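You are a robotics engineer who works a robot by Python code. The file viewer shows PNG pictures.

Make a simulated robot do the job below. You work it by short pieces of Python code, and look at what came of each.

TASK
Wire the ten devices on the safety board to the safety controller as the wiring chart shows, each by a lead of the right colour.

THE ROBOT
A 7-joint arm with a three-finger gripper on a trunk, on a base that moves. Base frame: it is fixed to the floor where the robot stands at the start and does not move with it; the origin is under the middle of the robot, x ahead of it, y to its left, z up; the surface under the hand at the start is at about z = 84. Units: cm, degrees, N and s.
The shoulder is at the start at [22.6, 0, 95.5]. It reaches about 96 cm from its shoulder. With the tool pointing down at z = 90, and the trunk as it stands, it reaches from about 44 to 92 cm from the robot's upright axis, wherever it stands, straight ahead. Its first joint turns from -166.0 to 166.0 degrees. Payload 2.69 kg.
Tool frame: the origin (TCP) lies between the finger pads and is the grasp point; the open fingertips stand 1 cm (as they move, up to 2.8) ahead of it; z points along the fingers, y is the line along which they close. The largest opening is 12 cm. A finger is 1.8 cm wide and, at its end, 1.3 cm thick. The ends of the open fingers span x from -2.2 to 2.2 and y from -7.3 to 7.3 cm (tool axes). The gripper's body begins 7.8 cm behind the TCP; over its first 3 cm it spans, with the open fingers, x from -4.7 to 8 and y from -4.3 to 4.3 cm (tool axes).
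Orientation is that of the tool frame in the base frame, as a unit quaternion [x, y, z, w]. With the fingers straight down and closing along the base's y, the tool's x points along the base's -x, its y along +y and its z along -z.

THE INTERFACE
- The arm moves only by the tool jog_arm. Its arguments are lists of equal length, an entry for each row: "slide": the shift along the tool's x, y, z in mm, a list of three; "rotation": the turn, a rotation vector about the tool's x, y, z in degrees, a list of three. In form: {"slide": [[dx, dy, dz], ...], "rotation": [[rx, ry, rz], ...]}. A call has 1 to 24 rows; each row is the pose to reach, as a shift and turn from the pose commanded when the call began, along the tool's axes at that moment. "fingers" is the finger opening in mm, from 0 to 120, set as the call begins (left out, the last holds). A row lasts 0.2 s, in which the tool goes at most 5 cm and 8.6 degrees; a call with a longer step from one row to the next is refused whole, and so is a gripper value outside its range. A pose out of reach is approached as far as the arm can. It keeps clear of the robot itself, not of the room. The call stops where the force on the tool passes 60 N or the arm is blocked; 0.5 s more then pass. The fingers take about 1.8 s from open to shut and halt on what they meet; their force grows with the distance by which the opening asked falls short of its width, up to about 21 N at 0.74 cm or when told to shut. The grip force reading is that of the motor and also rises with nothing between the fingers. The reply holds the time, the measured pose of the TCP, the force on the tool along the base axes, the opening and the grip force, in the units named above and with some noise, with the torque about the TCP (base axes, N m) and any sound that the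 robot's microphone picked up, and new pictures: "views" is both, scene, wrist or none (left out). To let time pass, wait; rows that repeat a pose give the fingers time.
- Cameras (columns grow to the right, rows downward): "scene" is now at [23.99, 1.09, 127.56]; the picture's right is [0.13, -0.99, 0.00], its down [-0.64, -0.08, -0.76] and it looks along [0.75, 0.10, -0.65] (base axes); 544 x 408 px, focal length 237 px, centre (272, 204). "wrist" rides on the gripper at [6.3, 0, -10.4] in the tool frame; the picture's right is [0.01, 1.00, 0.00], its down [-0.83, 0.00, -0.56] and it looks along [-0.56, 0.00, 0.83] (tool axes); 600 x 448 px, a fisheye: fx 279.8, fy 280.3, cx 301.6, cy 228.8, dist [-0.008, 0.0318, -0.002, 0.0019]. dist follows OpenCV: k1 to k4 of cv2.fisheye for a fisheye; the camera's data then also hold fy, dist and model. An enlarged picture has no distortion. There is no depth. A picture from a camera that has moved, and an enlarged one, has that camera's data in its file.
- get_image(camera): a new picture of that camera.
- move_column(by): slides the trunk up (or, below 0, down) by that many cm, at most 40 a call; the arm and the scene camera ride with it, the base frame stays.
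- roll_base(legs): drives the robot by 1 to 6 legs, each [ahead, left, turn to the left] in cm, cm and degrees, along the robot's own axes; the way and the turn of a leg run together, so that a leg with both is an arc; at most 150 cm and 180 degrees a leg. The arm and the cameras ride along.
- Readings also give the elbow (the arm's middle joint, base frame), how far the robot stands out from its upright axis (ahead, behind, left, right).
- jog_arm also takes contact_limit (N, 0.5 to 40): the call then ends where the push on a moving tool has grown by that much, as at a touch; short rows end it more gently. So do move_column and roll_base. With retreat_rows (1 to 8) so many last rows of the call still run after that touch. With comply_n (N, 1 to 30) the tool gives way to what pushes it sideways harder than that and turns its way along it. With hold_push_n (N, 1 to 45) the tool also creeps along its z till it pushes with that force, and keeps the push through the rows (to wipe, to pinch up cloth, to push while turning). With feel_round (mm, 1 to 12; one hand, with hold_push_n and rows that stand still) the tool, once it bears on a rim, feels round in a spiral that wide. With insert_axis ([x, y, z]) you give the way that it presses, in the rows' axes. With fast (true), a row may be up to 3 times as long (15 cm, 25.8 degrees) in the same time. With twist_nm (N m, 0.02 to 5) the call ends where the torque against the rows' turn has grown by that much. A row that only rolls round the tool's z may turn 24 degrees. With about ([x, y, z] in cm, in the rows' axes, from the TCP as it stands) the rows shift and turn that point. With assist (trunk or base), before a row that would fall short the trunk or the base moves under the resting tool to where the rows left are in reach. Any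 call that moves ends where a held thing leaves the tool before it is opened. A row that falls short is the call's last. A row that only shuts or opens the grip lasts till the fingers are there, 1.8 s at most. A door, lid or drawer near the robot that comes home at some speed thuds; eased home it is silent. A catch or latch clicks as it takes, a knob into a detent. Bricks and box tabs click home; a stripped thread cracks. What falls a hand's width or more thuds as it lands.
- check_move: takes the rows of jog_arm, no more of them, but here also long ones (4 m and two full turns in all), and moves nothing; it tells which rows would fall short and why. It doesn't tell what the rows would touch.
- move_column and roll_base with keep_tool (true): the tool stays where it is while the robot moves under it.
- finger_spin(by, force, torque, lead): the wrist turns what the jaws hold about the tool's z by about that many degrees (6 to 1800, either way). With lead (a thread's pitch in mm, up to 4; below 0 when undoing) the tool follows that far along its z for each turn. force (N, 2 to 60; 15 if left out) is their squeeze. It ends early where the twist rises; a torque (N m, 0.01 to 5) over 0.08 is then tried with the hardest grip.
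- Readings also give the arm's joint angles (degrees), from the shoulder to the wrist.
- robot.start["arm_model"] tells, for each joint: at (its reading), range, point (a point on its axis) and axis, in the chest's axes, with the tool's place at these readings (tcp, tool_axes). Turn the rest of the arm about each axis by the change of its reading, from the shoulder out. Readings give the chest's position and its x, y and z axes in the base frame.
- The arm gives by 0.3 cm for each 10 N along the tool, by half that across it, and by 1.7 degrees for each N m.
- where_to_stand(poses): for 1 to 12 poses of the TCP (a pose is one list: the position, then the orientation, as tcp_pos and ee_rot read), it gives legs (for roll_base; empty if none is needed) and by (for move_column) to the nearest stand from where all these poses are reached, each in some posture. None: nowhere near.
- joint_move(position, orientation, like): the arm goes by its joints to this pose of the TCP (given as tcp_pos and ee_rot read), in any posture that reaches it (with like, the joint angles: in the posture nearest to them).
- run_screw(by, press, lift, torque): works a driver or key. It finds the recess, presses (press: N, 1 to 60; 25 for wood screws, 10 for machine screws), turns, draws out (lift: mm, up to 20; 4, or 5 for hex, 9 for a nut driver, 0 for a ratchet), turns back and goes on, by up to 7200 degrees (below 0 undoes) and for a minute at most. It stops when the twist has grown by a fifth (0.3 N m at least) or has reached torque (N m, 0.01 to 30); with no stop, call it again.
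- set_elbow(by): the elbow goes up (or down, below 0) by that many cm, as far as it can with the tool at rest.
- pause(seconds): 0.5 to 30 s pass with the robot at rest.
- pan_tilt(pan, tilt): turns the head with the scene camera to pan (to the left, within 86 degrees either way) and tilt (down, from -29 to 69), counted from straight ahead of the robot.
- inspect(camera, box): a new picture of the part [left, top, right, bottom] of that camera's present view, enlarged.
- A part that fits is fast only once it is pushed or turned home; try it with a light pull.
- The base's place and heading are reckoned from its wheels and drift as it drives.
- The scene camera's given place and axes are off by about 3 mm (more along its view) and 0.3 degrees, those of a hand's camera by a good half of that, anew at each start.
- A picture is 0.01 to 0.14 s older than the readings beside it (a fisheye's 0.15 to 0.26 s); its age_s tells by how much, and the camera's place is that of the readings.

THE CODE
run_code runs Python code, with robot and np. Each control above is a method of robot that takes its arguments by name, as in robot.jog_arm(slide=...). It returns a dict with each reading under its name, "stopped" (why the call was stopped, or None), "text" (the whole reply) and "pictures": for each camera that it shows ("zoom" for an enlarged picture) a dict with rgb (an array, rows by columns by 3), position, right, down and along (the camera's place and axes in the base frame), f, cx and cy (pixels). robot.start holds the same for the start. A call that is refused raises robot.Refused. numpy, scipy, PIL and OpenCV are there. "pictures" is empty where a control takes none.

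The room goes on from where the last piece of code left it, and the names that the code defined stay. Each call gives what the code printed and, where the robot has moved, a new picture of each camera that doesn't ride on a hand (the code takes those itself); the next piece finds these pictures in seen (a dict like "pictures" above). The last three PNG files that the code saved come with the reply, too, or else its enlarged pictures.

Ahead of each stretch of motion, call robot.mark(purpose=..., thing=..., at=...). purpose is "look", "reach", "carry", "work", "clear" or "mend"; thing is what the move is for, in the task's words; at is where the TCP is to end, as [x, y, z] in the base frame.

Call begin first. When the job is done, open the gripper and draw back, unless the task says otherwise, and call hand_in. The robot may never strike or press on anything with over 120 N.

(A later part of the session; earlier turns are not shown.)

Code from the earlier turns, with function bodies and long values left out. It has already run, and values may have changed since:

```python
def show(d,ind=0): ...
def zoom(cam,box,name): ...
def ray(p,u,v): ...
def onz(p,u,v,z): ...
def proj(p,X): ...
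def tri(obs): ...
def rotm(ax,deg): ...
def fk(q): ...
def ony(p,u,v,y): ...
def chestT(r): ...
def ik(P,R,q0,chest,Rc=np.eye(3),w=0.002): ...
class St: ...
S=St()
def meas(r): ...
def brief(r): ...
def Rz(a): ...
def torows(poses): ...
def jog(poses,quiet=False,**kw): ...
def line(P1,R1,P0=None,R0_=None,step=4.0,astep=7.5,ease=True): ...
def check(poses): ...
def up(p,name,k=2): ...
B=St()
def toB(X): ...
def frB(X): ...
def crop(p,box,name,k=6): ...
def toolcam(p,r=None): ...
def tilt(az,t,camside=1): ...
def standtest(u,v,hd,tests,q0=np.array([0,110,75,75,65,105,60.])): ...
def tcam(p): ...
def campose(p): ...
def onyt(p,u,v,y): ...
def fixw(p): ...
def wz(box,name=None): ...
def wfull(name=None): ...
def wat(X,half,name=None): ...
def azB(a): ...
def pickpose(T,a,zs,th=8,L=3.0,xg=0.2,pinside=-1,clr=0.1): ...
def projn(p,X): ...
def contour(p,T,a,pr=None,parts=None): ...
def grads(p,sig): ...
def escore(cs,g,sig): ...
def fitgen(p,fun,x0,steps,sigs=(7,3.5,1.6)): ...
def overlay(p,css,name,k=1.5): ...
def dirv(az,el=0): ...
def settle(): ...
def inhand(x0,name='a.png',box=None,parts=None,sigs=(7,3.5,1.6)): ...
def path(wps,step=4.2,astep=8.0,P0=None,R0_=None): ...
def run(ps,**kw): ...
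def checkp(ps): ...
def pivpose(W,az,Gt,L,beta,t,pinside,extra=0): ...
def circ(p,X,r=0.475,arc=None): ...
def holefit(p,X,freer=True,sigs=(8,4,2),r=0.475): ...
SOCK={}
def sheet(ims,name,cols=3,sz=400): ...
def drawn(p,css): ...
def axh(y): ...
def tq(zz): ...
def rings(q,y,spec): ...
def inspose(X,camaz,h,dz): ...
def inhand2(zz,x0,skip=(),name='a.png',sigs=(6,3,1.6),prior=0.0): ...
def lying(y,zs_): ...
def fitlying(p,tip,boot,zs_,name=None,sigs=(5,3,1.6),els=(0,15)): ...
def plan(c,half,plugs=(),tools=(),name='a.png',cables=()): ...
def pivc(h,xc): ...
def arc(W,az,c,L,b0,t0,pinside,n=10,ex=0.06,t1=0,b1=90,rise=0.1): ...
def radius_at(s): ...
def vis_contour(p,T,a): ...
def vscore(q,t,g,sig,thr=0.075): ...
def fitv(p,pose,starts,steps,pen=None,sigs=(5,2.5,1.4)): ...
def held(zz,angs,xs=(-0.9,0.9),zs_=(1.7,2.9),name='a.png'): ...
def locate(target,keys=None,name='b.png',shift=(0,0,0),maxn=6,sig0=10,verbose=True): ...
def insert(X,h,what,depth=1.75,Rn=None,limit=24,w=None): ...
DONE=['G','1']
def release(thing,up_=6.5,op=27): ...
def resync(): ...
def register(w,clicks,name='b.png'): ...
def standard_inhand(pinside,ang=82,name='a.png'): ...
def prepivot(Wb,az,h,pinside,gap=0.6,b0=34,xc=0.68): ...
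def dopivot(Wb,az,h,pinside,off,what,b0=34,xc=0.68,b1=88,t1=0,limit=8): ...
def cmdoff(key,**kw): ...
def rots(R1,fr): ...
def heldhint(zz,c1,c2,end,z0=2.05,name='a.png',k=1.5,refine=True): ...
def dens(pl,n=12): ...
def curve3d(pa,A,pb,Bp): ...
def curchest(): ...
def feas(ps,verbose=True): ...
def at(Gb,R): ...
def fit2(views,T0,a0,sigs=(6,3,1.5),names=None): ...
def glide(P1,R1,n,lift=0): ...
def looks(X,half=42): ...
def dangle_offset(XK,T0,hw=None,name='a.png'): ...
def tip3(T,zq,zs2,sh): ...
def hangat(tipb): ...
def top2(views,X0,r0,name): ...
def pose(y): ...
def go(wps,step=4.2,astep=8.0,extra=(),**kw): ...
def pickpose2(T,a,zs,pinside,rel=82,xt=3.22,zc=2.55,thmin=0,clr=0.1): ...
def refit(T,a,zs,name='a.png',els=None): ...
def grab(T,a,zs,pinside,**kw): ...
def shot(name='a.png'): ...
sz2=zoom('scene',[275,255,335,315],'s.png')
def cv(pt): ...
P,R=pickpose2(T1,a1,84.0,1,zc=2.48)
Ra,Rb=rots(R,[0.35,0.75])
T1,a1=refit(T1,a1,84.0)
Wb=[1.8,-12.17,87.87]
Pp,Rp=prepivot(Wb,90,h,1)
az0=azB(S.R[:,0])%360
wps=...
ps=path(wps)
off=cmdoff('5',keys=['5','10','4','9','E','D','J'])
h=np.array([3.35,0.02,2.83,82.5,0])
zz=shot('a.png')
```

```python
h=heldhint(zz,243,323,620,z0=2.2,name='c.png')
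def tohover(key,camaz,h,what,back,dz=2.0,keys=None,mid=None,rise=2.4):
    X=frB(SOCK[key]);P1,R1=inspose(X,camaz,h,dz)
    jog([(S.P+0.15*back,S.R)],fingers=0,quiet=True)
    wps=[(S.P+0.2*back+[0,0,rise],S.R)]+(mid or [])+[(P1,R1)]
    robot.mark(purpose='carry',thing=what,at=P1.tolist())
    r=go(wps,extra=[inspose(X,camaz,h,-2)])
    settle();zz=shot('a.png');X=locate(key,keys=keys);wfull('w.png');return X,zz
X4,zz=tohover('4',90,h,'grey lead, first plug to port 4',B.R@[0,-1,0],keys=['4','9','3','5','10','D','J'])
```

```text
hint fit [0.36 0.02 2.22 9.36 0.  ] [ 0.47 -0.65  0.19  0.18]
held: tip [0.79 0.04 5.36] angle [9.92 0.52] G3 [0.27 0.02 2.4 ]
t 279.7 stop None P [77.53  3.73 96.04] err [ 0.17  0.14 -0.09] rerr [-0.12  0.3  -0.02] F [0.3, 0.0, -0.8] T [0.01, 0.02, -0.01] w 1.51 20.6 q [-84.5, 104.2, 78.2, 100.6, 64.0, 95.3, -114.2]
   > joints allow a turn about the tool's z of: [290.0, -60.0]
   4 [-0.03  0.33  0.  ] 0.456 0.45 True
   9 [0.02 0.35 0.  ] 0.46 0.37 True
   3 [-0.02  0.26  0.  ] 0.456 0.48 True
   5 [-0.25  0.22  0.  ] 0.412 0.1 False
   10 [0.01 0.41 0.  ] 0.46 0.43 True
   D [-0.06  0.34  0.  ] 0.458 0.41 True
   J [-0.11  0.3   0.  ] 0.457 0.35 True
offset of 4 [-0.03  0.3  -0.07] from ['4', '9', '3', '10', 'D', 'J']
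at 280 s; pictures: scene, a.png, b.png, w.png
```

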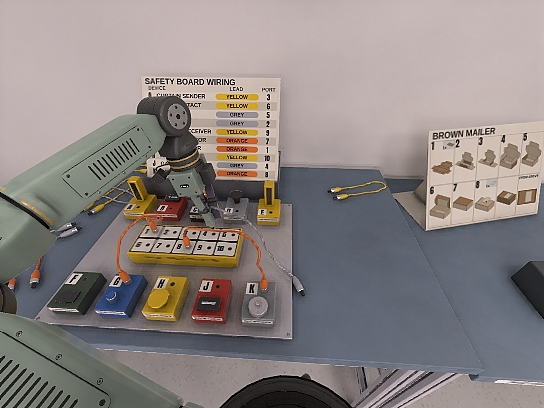

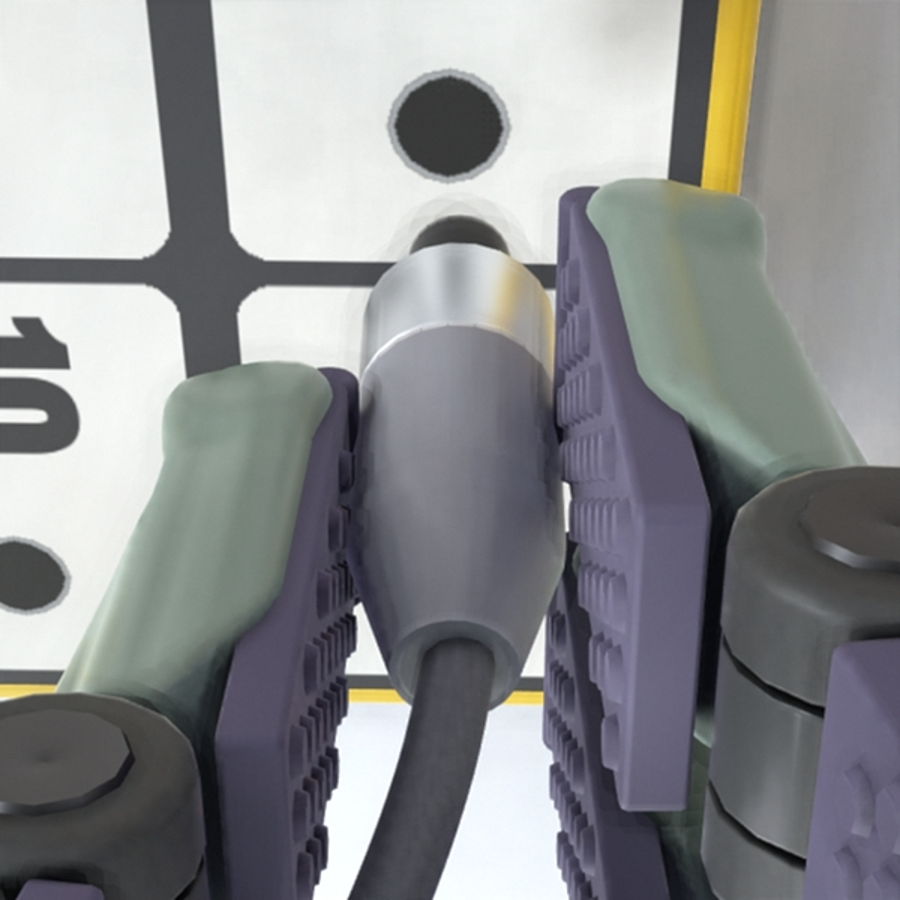

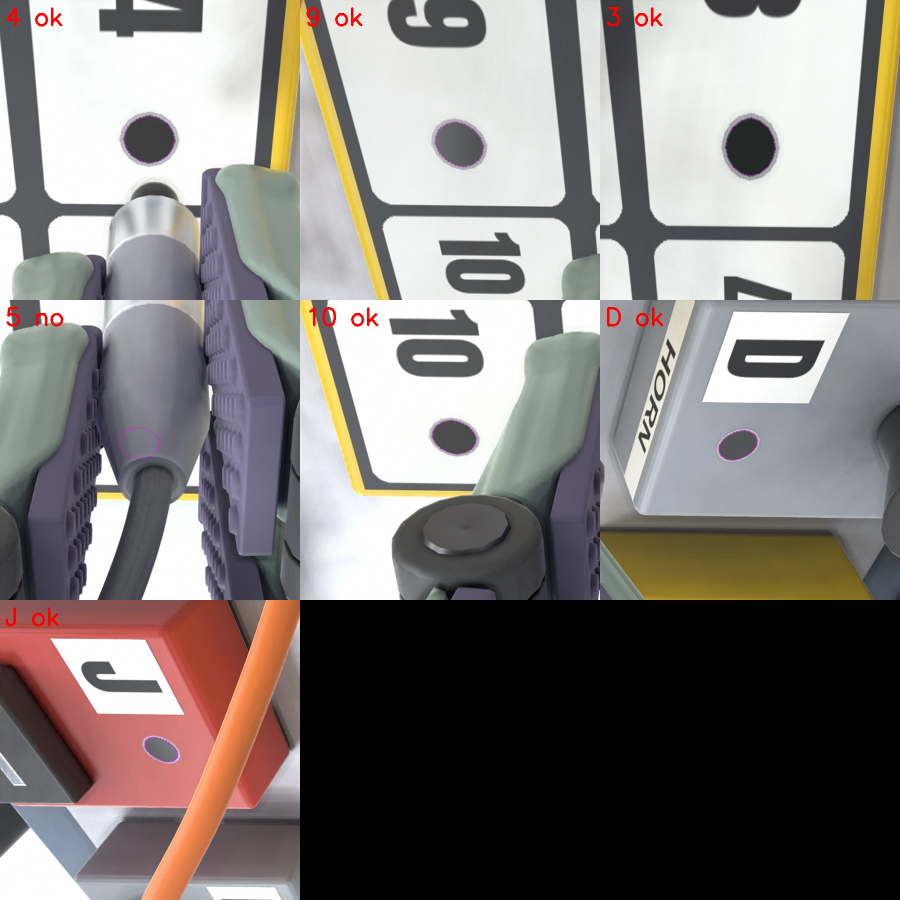

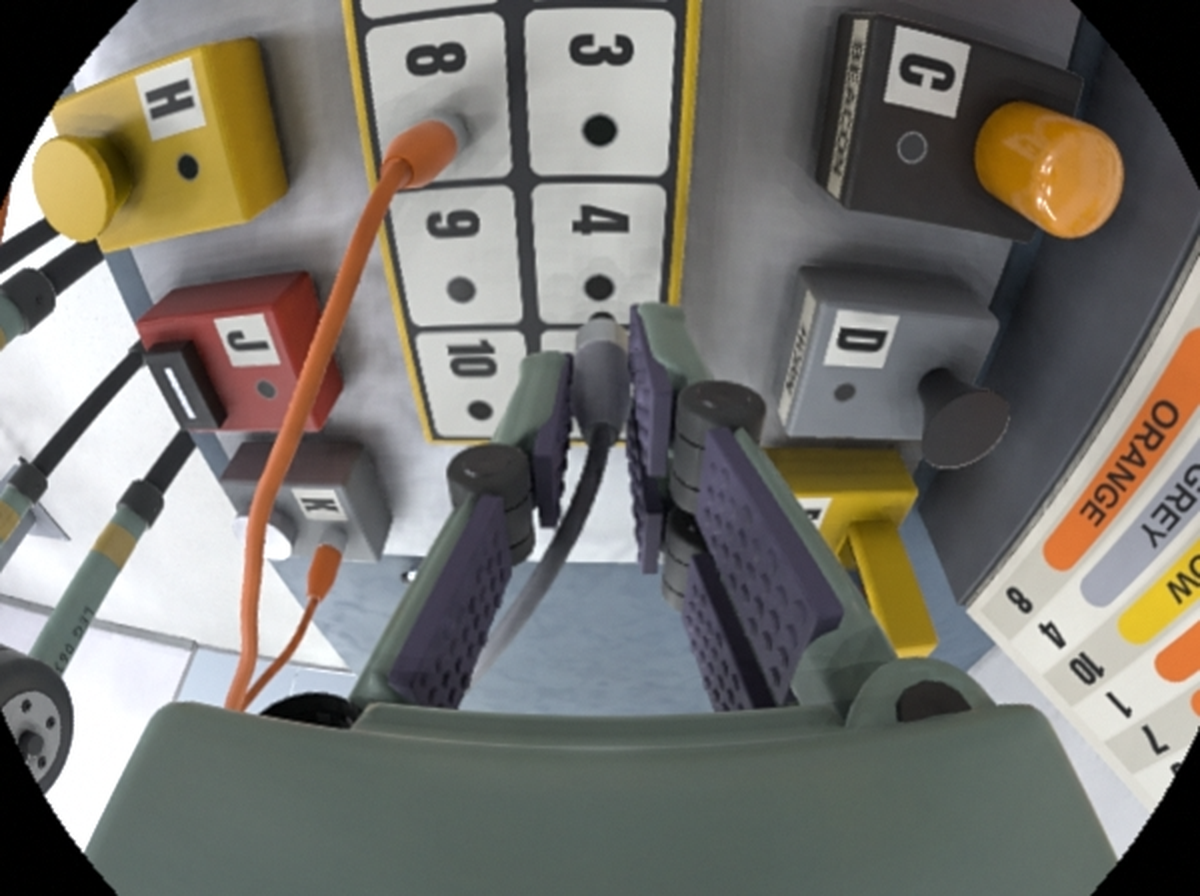

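```python
h=heldhint(zz,243,323,620,z0=2.3,name='c.png')
r,snap=insert(X4,h,'grey lead, first plug into port 4',Rn=inspose(X4,90,h,0)[1],depth=2.0,limit=28)
settle();zz=shot('a.png');w=wfull('w.png')
```

```text
hint fit [0.32 0.02 2.32 9.72 0.  ] [ 0.37 -0.52  0.15  0.14]
held: tip [0.77 0.03 5.41] angle [10.09  0.31] G3 [0.25 0.01 2.45]
hole minus tip [-0.12  0.2  -1.92]
t 282.9 stop None P [77.37  3.78 92.86] err [ 0.11 -0.05  0.65] rerr [ 0.13  0.06 -0.  ] F [0.5, -0.1, 13.1] T [-0.03, -0.04, -0.04] w 1.51 20.6 q [-85.1, 101.7, 80.3, 102.9, 67.0, 93.0, -114.6]
   > joints allow a turn about the tool's z of: [290.0, -60.0]
depth 1.35 no snap
at 283 s; pictures: scene, c.png, a.png, w.png
```

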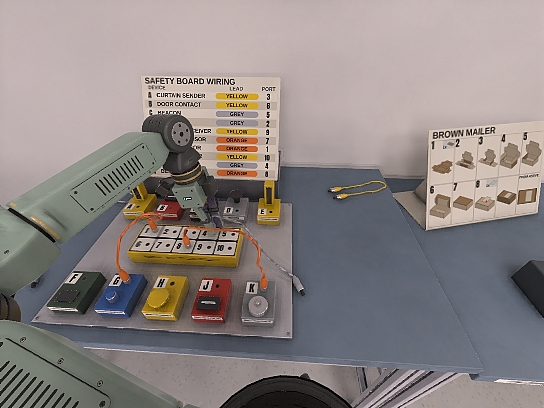

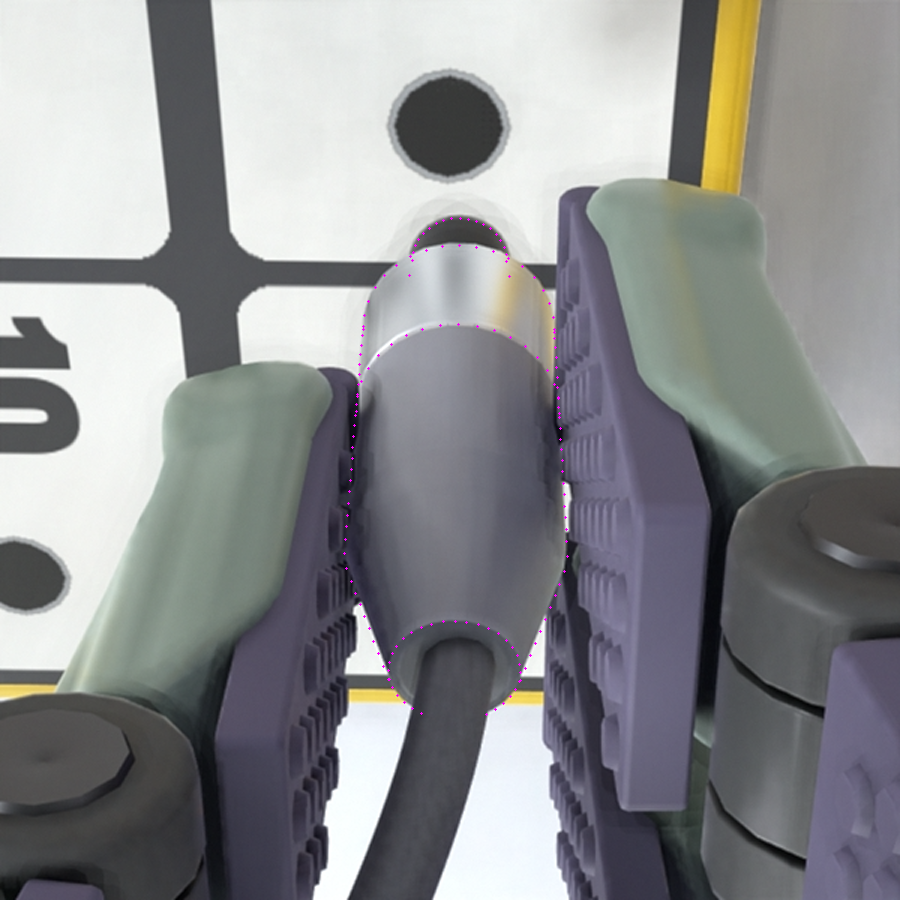

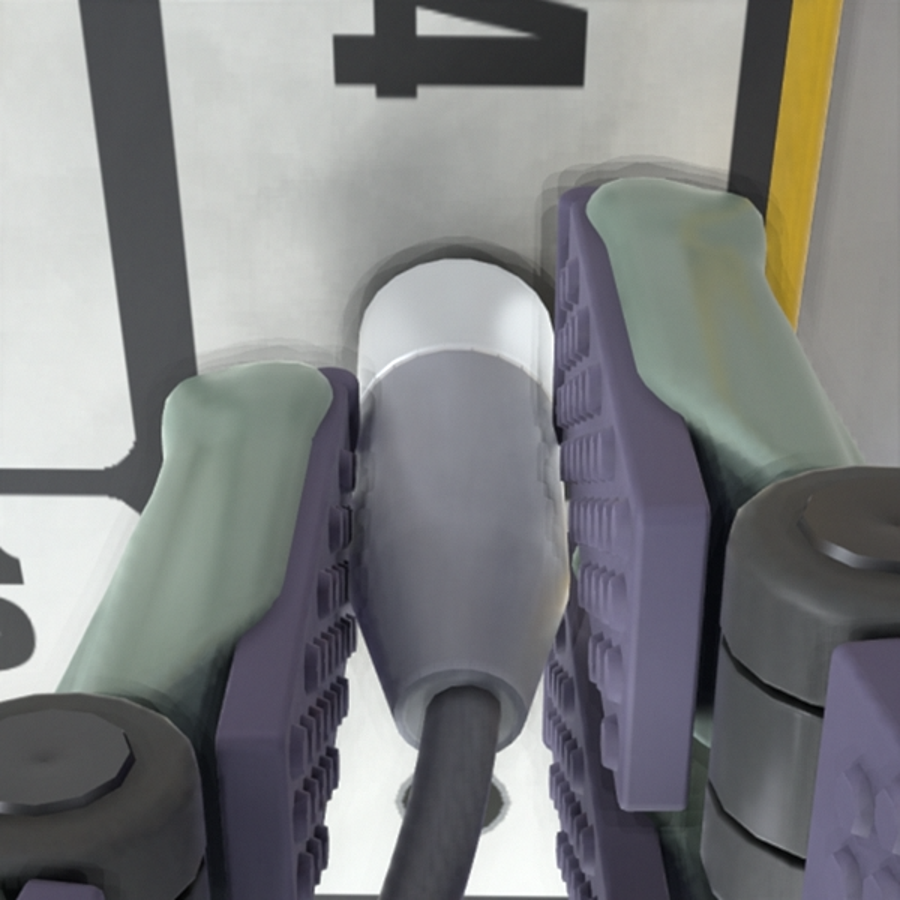

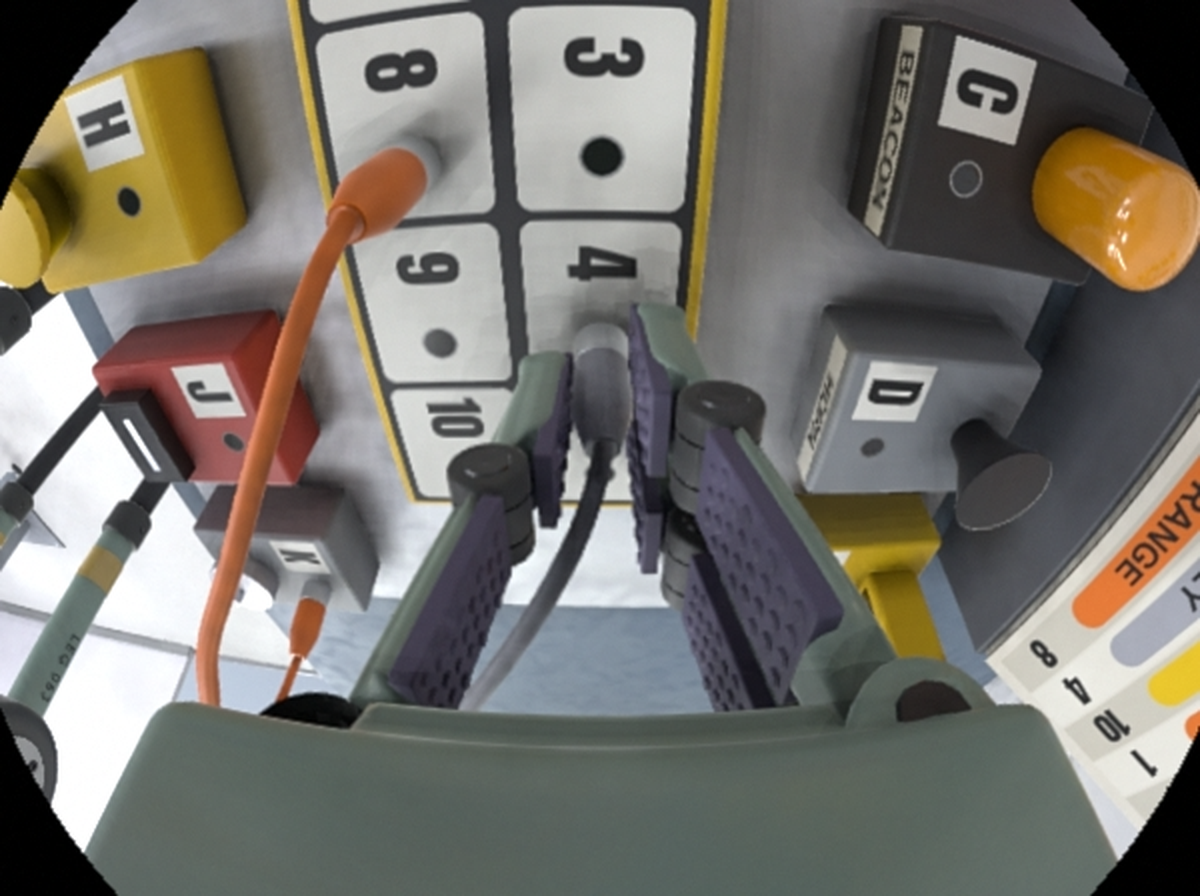

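```python
print('snap' in S.last['text'], S.last['text'][-300:])
if 'snap' not in S.last['text']:
    r=jog([(S.P-[0,0,0.2],S.R),(S.P-[0,0,0.45],S.R)],contact_limit=15)
    settle();brief(S.last);zz=shot('a.png')
```

```text
True  110.85]
trunk travel left (down, up): [-60.8, 0.5]
robot x, y, heading: [10.14, -1.73, -14.5]
stands out: [68.4, 30.6, 41.4, 30.6]
chest position: [22.24, -4.6, 103.07]
chest axes: [[0.9679, -0.2514, 0.0008], [0.2514, 0.9679, 0.0003], [-0.0008, -0.0001, 1.0]]
head pan, tilt: [7.4, 40.6]
heard: snap
at 283 s; pictures: none, as the robot has not moved
```

```python
def settle():
    r=robot.pause(seconds=0.5);S.last=r
    for l in r['text'].splitlines():
        if l.startswith('heard'): print('   >',l)
    return r
DONE.append('4')
def leave(what,op=24,up_=12.0,side=None,R1=None):
    release(what,up_,op)
    P0=S.P.copy();side=np.zeros(3) if side is None else np.array(side)
    ps=path([(P0+[0,0,3.5],S.R),(P0+[0,0,up_]+side,S.R if R1 is None else R1)],step=3.5)
    t=checkp(ps)
    if not t.startswith('every'): raise RuntimeError(t)
    r=jog(ps);settle();return r
r=leave('grey lead at port 4',side=B.R@[0,0.8,0],R1=tilt(90,4,1))
w=wfull('w.png');sz=zoom('scene',[190,185,350,335],'s.png')
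```

```text
t 285.7 stop None P [ 77.46   4.55 104.85] err [ 0.06 -0.06  0.14] rerr [-0.19  0.47  0.02] F [-0.3, -0.2, 0.5] T [0.0, 0.02, 0.0] w 2.35 0.1 q [-83.1, 113.0, 72.8, 94.4, 60.7, 102.7, -113.1]
   > joints allow a turn about the tool's z of: [290.0, 0.0]
at 286 s; pictures: scene, w.png, s.png
```

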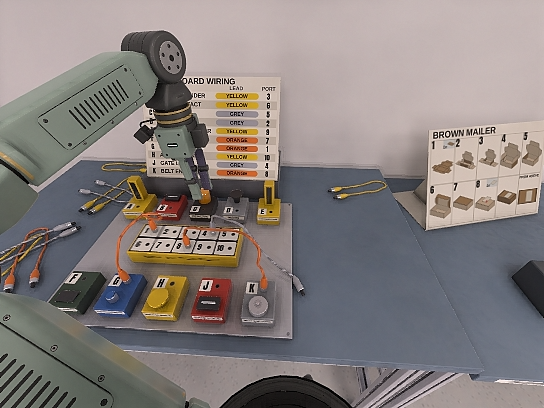

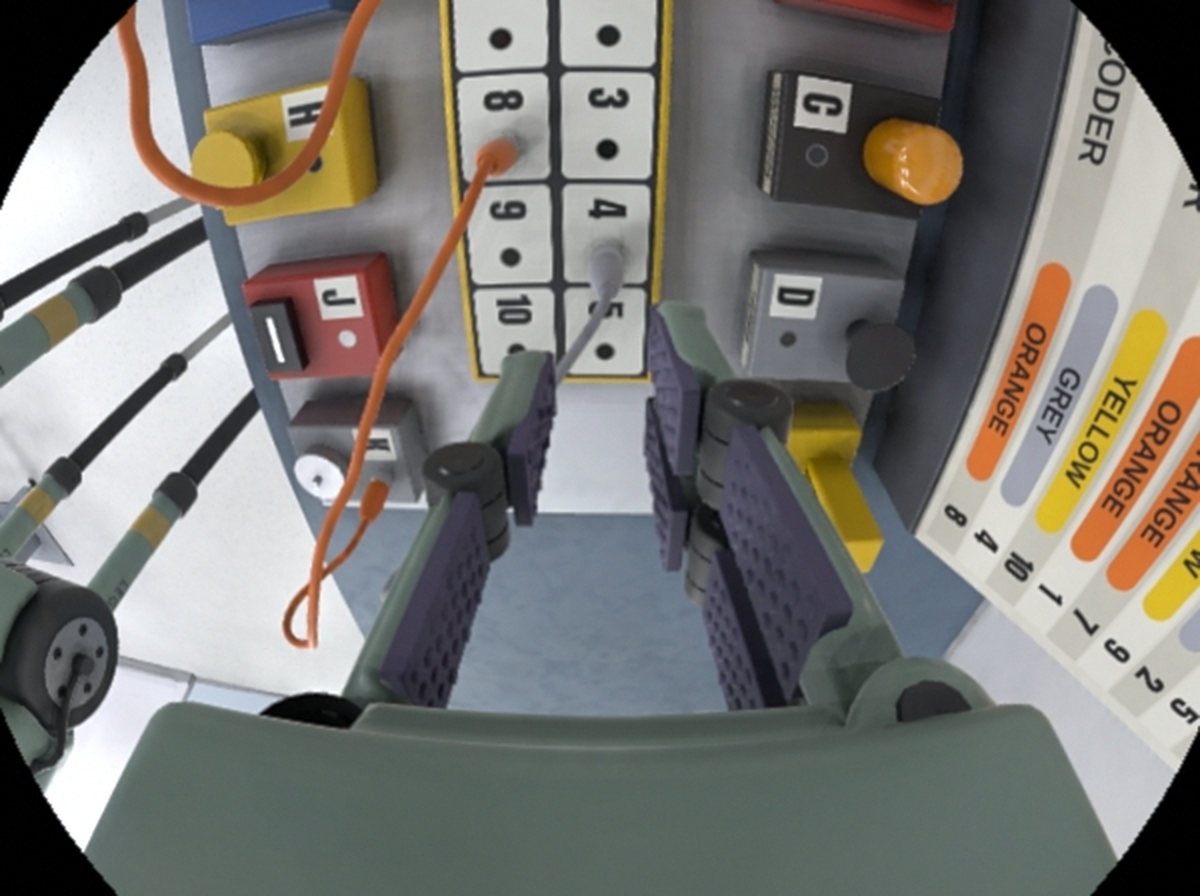

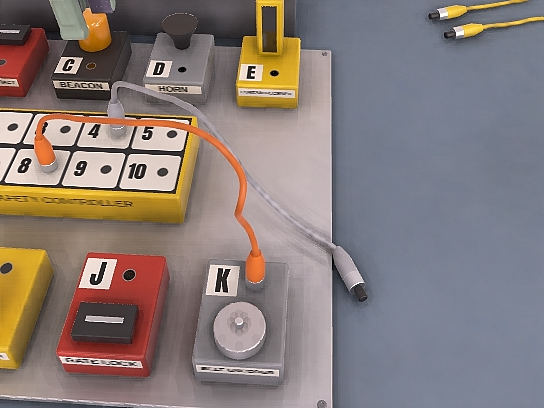

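```python
sz2=zoom('scene',[268,260,328,305],'s.png')
def cv(pt): return projn(sz2,np.array([onz(sz,*pt,84.75)]))[0]
T2,a2=fitlying(sz2,cv((363,299)),cv((338,249)),84.0,'b.png',sigs=(6,3,1.6),els=(0,12))
tl=[]
for ps_ in(-1,1):
    P,R=pickpose2(T2,a2,84.0,ps_,zc=2.48);tl.append((P,R,2.4));print(toB(P),azB(R[:,0]))
plan([-8,-24],12,plugs=[(T2,a2)],tools=tl)
```

```text
tip [-11.16 -28.25  84.74] boot [ -6.56 -26.04  84.8 ] az -154.4 el 0.7 score 0.328
pick: tilt 7.3 finger clearance 0.1 tip in tool [-3.22 -0.    2.85]
[ -7.95 -26.71  87.16] 25.58154891024989
pick: tilt 7.3 finger clearance 0.1 tip in tool [3.22 0.   2.85]
[ -7.95 -26.71  87.16] -154.4184510897501
at 286 s; pictures: s.png, b.png, a.png
```

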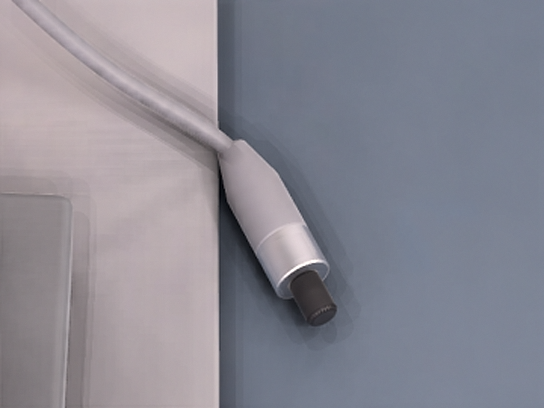

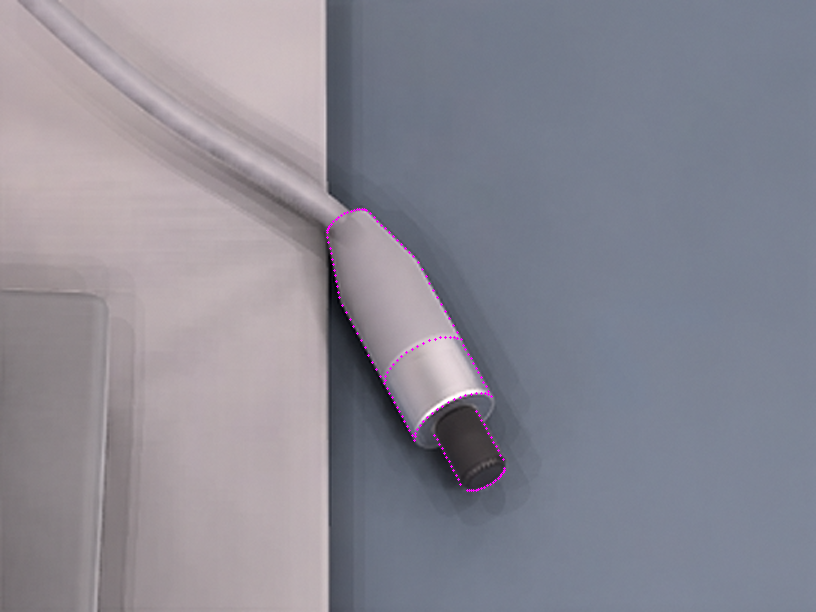

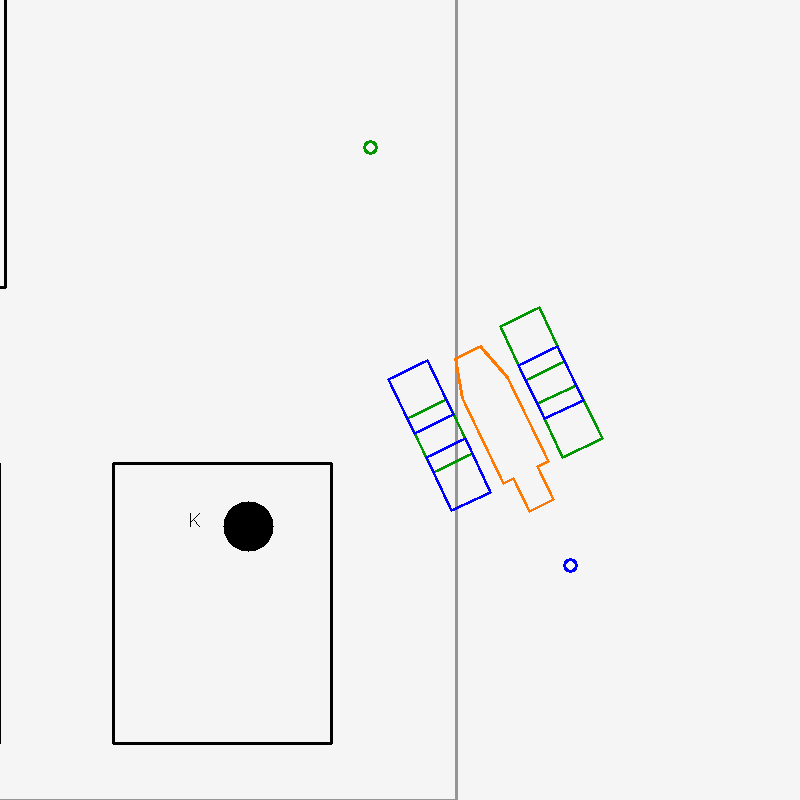

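```python
def pickpose3(T,a,pinside,th=0,phi=0,xt=3.15,zc=2.57):
    R=tilt(azB(-a),th,-pinside)@rotm(np.array([1.,0,0]),phi);at_=R.T@a
    tip=np.array([pinside*xt,0,zc+(xt-0.68)*at_[2]/abs(at_[0])]);P=T-R@tip
    return P,R
def tips(P,R,op,tz=2.87):
    for n,pts in (('single',[(x,-y) for x in(-.9,.9) for y in(0.75,op/2,op/2+1.3)]),('pair',[(x,y) for x in(-2.2,2.2) for y in(0.75,op/2,op/2+1.3)])):
        print(n,[toB(P+R@[x,y,tz]).round(2).tolist() for x,y in pts])
P,R=pickpose3(T2,a2,-1,0,8);tips(P,R,2.2)
Ra,Rb=rots(R,[0.4,0.85])
wps=[(frB([3.0,-14,103.0]),Ra),(frB([-1.5,-27,96.5]),Rb),(P-3.0*R[:,2],R)]
ps=path(wps);print(feas(ps[::2]+[(P,R)]))
robot.mark(purpose='reach',thing='grey lead from port 4, loose plug',at=P.tolist())
r=go(wps,extra=[(P,R)],fingers=22)
settle();T2,a2=refit(T2,a2,84.0);w=wfull('w.png')
```

```text
single [[-9.47, -26.57, 84.57], [-9.62, -26.26, 84.62], [-10.17, -25.1, 84.8], [-7.85, -25.79, 84.57], [-7.99, -25.48, 84.62], [-8.55, -24.32, 84.8]]
pair [[-10.0, -28.47, 84.36], [-9.85, -28.78, 84.32], [-9.29, -29.94, 84.13], [-6.03, -26.57, 84.36], [-5.88, -26.88, 84.32], [-5.33, -28.04, 84.13]]
[  2.63  -5.32 104.66] [ -82.  113.   73.   96.   61.  103. -112.] 0.0
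[  3.01 -11.06 103.71] [ -76.  113.   73.   99.   61.  103. -106.] 0.0
[  2.67 -17.63 101.95] [ -69.  113.   73.  104.   62.  103. -102.] 0.0
[  0.75 -24.62  98.99] [ -61.  112.   75.  111.   63.  100. -102.] 0.0
[ -3.72 -27.37  94.34] [ -60.  110.   77.  122.   65.   98. -100.] 0.0
[ -7.98 -27.59  90.28] [ -62.  107.   79.  132.   68.   95. -101.] 0.0
[ -8.16 -27.21  87.31] [ -62.  105.   83.  133.   72.   92. -101.] 0.0
0.00012400511590548118
t 288.8 stop None P [ 62.81 -16.73  90.2 ] err [-0.11  0.05 -0.08] rerr [ 0.18  0.24 -0.13] F [0.4, -0.2, -0.5] T [0.03, 0.02, 0.03] w 2.21 0.0 q [-61.7, 106.7, 78.5, 131.5, 68.3, 95.4, -100.7]
   > joints allow a turn about the tool's z of: [280.0, -80.0]
tip [-11.26 -28.11  84.74] boot [ -6.66 -25.91  84.8 ] az -154.4 el 0.6 score 0.318
at 289 s; pictures: scene, a.png, w.png
```

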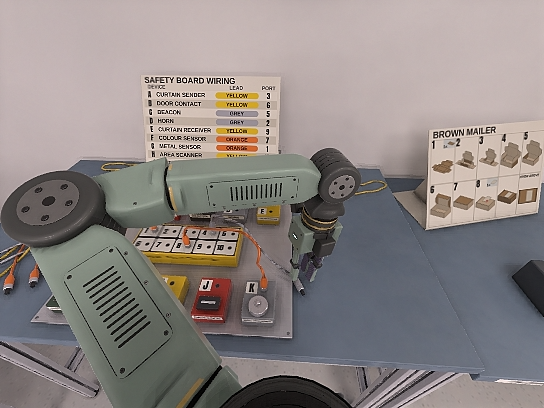

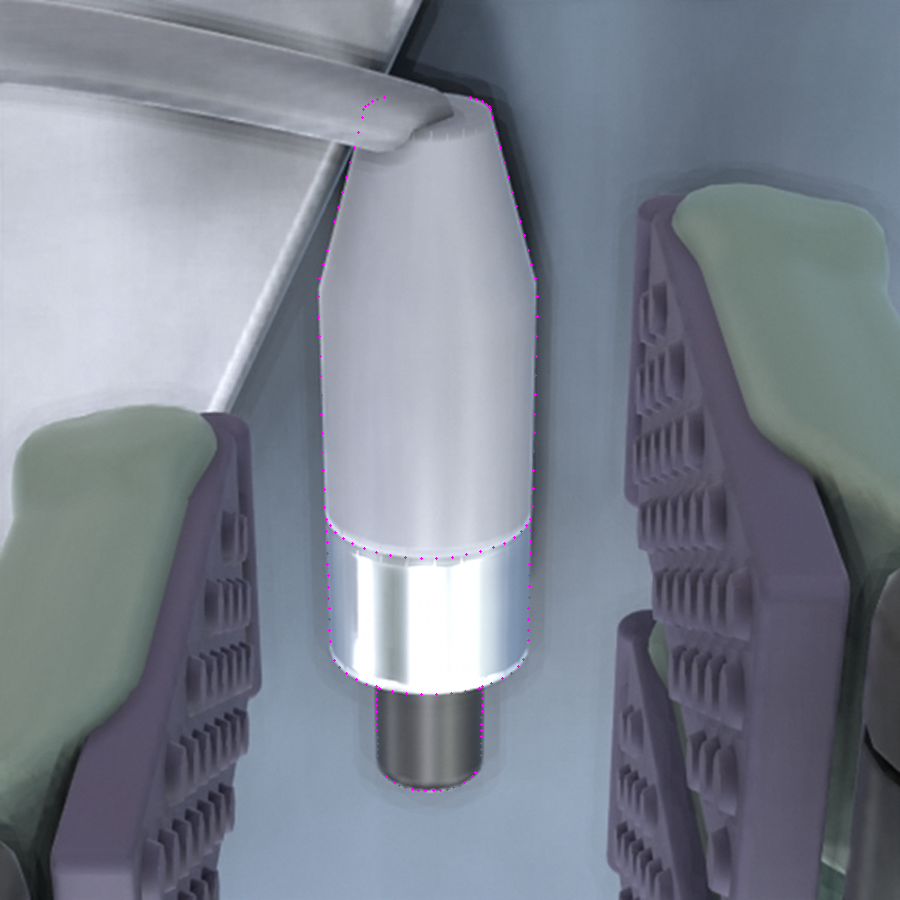

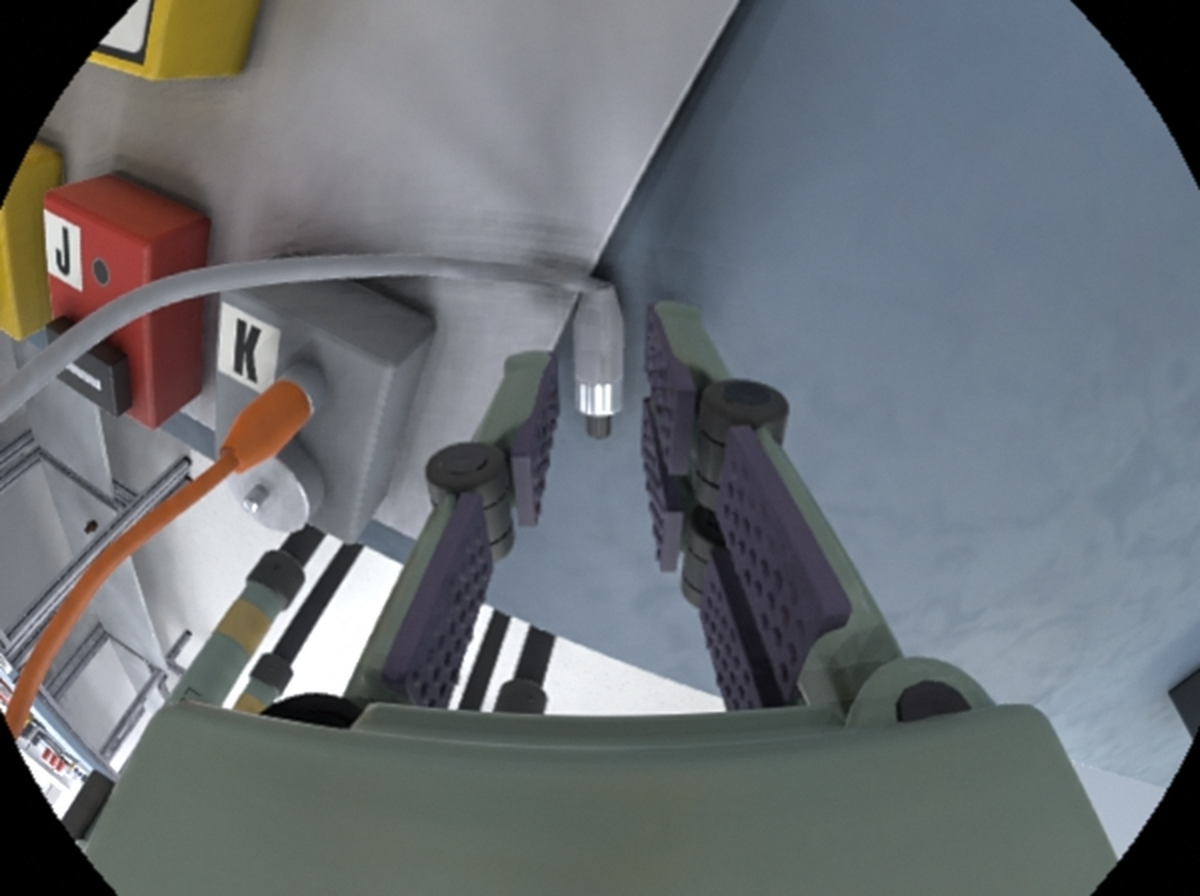

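```python
def grab3(T,a,pinside,**kw):
    P,R=pickpose3(T,a,pinside,**kw)
    e=meas(S.last)[0]-S.P;e[2]=0;P=P-0.6*e;up_=-R[:,2]
    ps=line(P+0.9*up_,R,step=2.2);r=jog(ps,quiet=True)
    r=jog([(P+0.4*up_,R),(P,R)],contact_limit=3.5,quiet=True)
    if r['stopped']:
        print('touch at',R.T@(S.P-P));P=S.P+0.04*up_
    r=jog([(P,R)],fingers=12,quiet=True);print('grip',r['grip_width'],r['finger_force'])
    at_=R.T@a;return np.r_[R.T@(T-P-0.6*e),np.degrees(np.arctan2(at_[0],at_[2])),0]
h0=grab3(T2,a2,-1,th=0,phi=8,xt=3.12,zc=2.55);print(h0)
settle();brief(S.last);h,zz=standard_inhand(-1,ang=89,name='a.png')
```

```text
grip 1.53 6.2
[ -3.12  -0.     2.58 -89.36   0.  ]
t 291.9 stop None P [ 62.79 -16.22  87.46] err [0.03 0.03 0.17] rerr [ 0.15  0.46 -0.11] F [-0.4, -0.8, 0.1] T [-0.06, 0.01, -0.01] w 1.53 6.4 q [-62.3, 105.0, 82.3, 133.3, 71.9, 93.2, -101.0]
   > mean force: [0.37, -0.84, 0.09]
held: tip [-3.2  -0.02  2.83] angle [-88.85  -0.48] G3 [-0.2   0.01  2.77] score 0.819
at 292 s; pictures: scene, a.png
```

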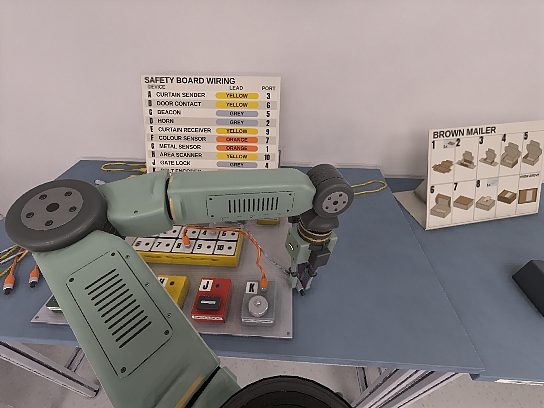

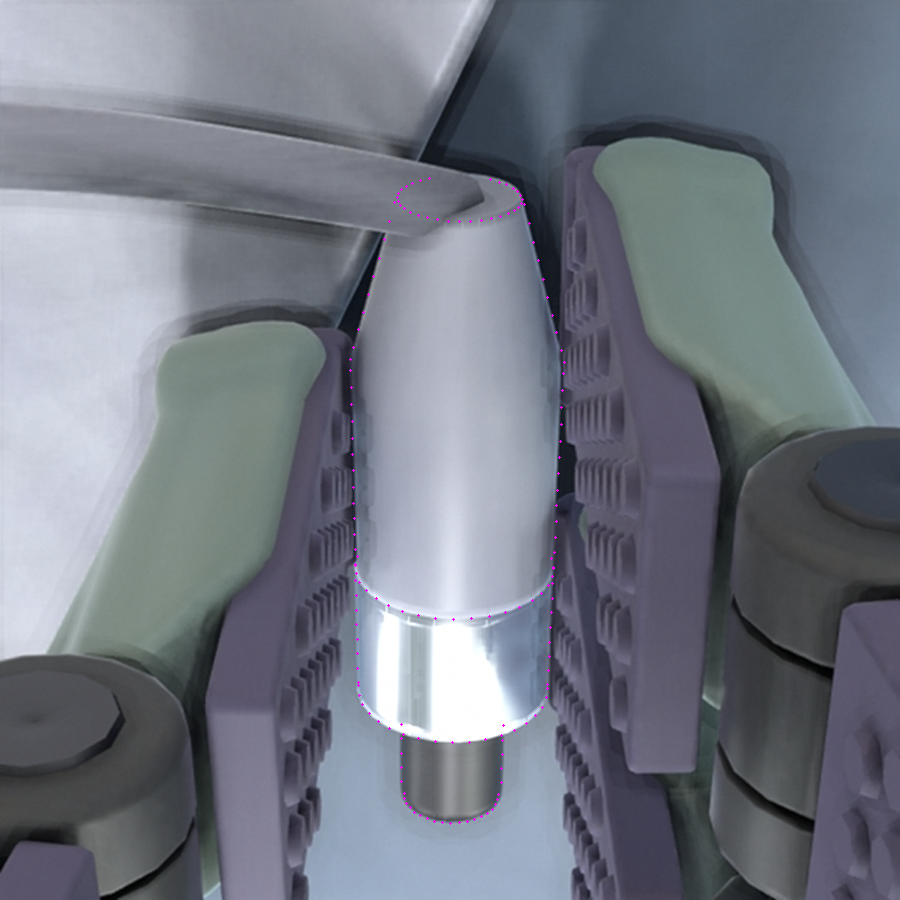

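```python
dv=B.R@[0.2,-1.5,0];T2n=T2+dv
P,R=pickpose3(T2n,a2,-1,th=0,phi=3,xt=3.1,zc=2.4)
robot.mark(purpose='mend',thing='grey lead from port 4: seat the loose plug deeper in the grip',at=P.tolist())
r=jog([(S.P+0.5*dv+[0,0,0.1],rots(R,[0.5])[0]),(P+[0,0,0.33],R)],quiet=True)
r=jog([(P+[0,0,0.2],R),(P,R)],fingers=15.8)
r=jog([(P,R)],fingers=12,quiet=True)
settle();brief(S.last);h,zz=standard_inhand(-1,ang=89,name='a.png')
```

```text
t 293.8 stop None P [ 62.59 -17.6   87.2 ] err [ 0.03 -0.08  0.04] rerr [ 0.18  0.44 -0.16] F [0.2, 0.2, -0.7] T [-0.05, 0.0, -0.01] w 1.62 0.1 q [-63.2, 103.3, 81.2, 134.8, 73.4, 89.9, -101.8]
   > joints allow a turn about the tool's z of: [280.0, -70.0]
t 294.9 stop None P [ 62.6  -17.47  87.12] err [ 0.04  0.05 -0.04] rerr [ 0.15  0.66 -0.16] F [-0.2, 0.2, 0.3] T [0.0, 0.01, 0.01] w 1.5 7.6 q [-63.3, 103.3, 81.1, 134.8, 73.4, 90.0, -101.7]
   > mean force: [-0.07, 0.39, -0.21]
held: tip [-2.89  0.02  2.58] angle [-88.79   0.3 ] G3 [0.11 0.   2.52] score 0.861
at 295 s; pictures: scene, a.png
```

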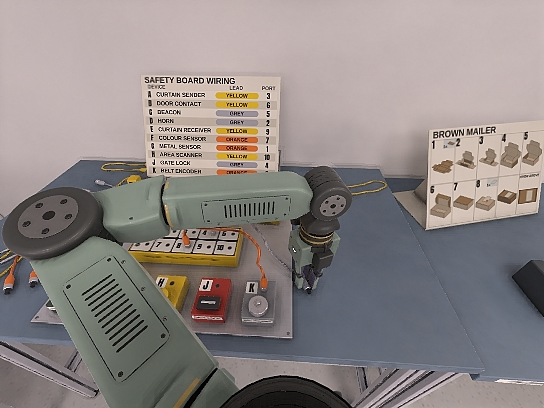

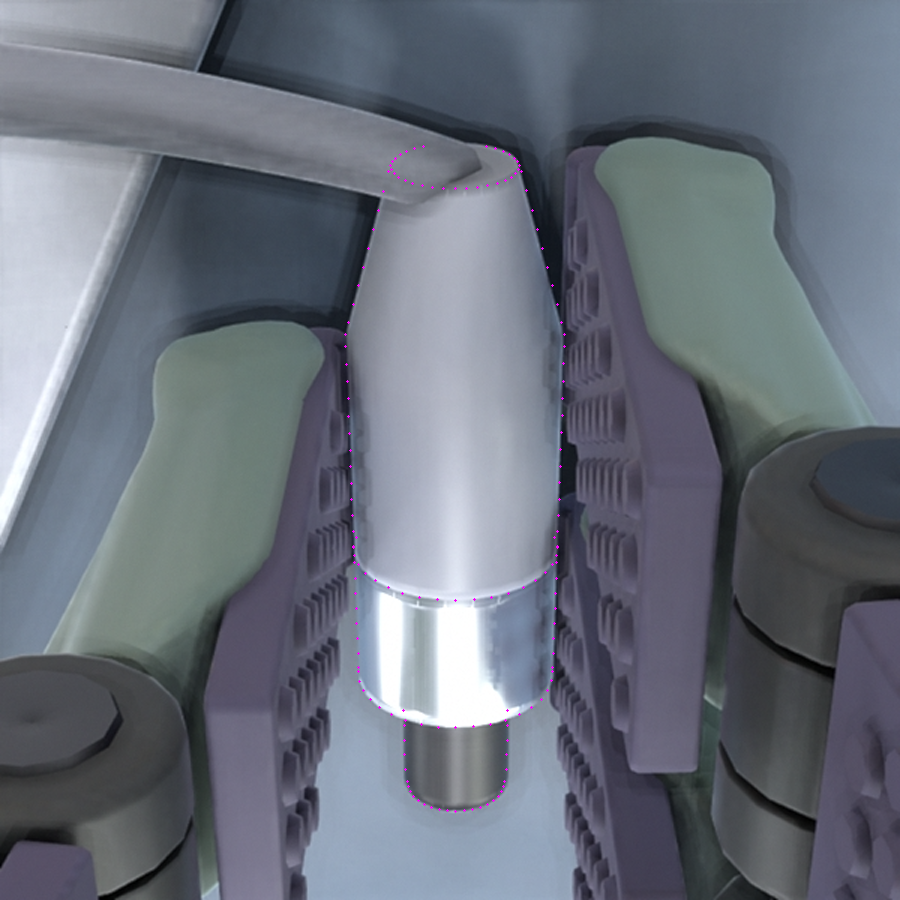

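```python
h=np.array([-2.86,0.02,2.48,-89.5,0]);Wb=[-1.0,-12.17,88.03]
Pp,Rp=prepivot(Wb,90,h,-1);print(toB(Pp))
Ra,Rb=rots(Rp,[0.2,0.65])
wps=[(S.P+[0,0,2.6]+B.R@[1.5,0,0],Ra),(frB([-2.0,-22.5,92.5]),Rb),(Pp,Rp)]
ps=path(wps);print(feas(ps[::3]))
robot.mark(purpose='carry',thing='grey lead from port 4, second plug',at=Pp.tolist())
r=go(wps)
settle();h,zz=standard_inhand(-1,ang=89,name='a.png');off=cmdoff('5',keys=['5','10','E','D','J']);w=wfull('w.png')
```

```text
[ -1.   -14.01  91.34]
[ -7.99 -28.46  87.66] [-64. 103.  80. 136.  74.  90. -98.] 0.0
[ -6.4  -28.28  90.05] [-69.  99.  73. 137.  77.  89. -74.] 0.0
[ -4.11 -26.15  91.68] [-74.  91.  69. 134.  78.  89. -43.] 0.0
[ -2.11 -22.78  92.49] [-79.  83.  66. 129.  76.  91.  -9.] 0.0
[ -1.19 -18.6   92.22] [-82.  75.  64. 121.  72.  96.  24.] 0.0
[ -1.   -14.01  91.34] [-83.  71.  63. 112.  69. 103.  51.] 0.0
0.0004400087722488769
t 298.5 stop None P [72.33 -4.72 91.35] err [ 0.1  -0.05  0.01] rerr [ 0.11  0.35 -0.01] F [-0.6, 0.4, -0.8] T [-0.05, -0.03, -0.01] w 1.5 7.6 q [-84.4, 73.8, 66.2, 112.2, 67.2, 99.8, 53.0]
   > joints allow a turn about the tool's z of: [120.0, -210.0]
held: tip [-2.95  0.02  2.61] angle [-90.17   0.39] G3 [0.05 0.   2.62] score 0.801
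   5 [-0.27  0.42  0.  ] 0.489 0.12 False
   10 [0.07 0.13 0.  ] 0.459 0.4 True
   E [ 0.57 -0.44  0.  ] 0.233 0.13 False
   D [0.13 0.16 0.  ] 0.459 0.49 True
   J [-0.12  0.14  0.  ] 0.464 0.42 True
offset of 5 [0.06 0.12 0.09] from ['10', 'D', 'J']
commanded offset [-0.19  0.07  0.01]
at 299 s; pictures: scene, a.png, b.png, w.png
```

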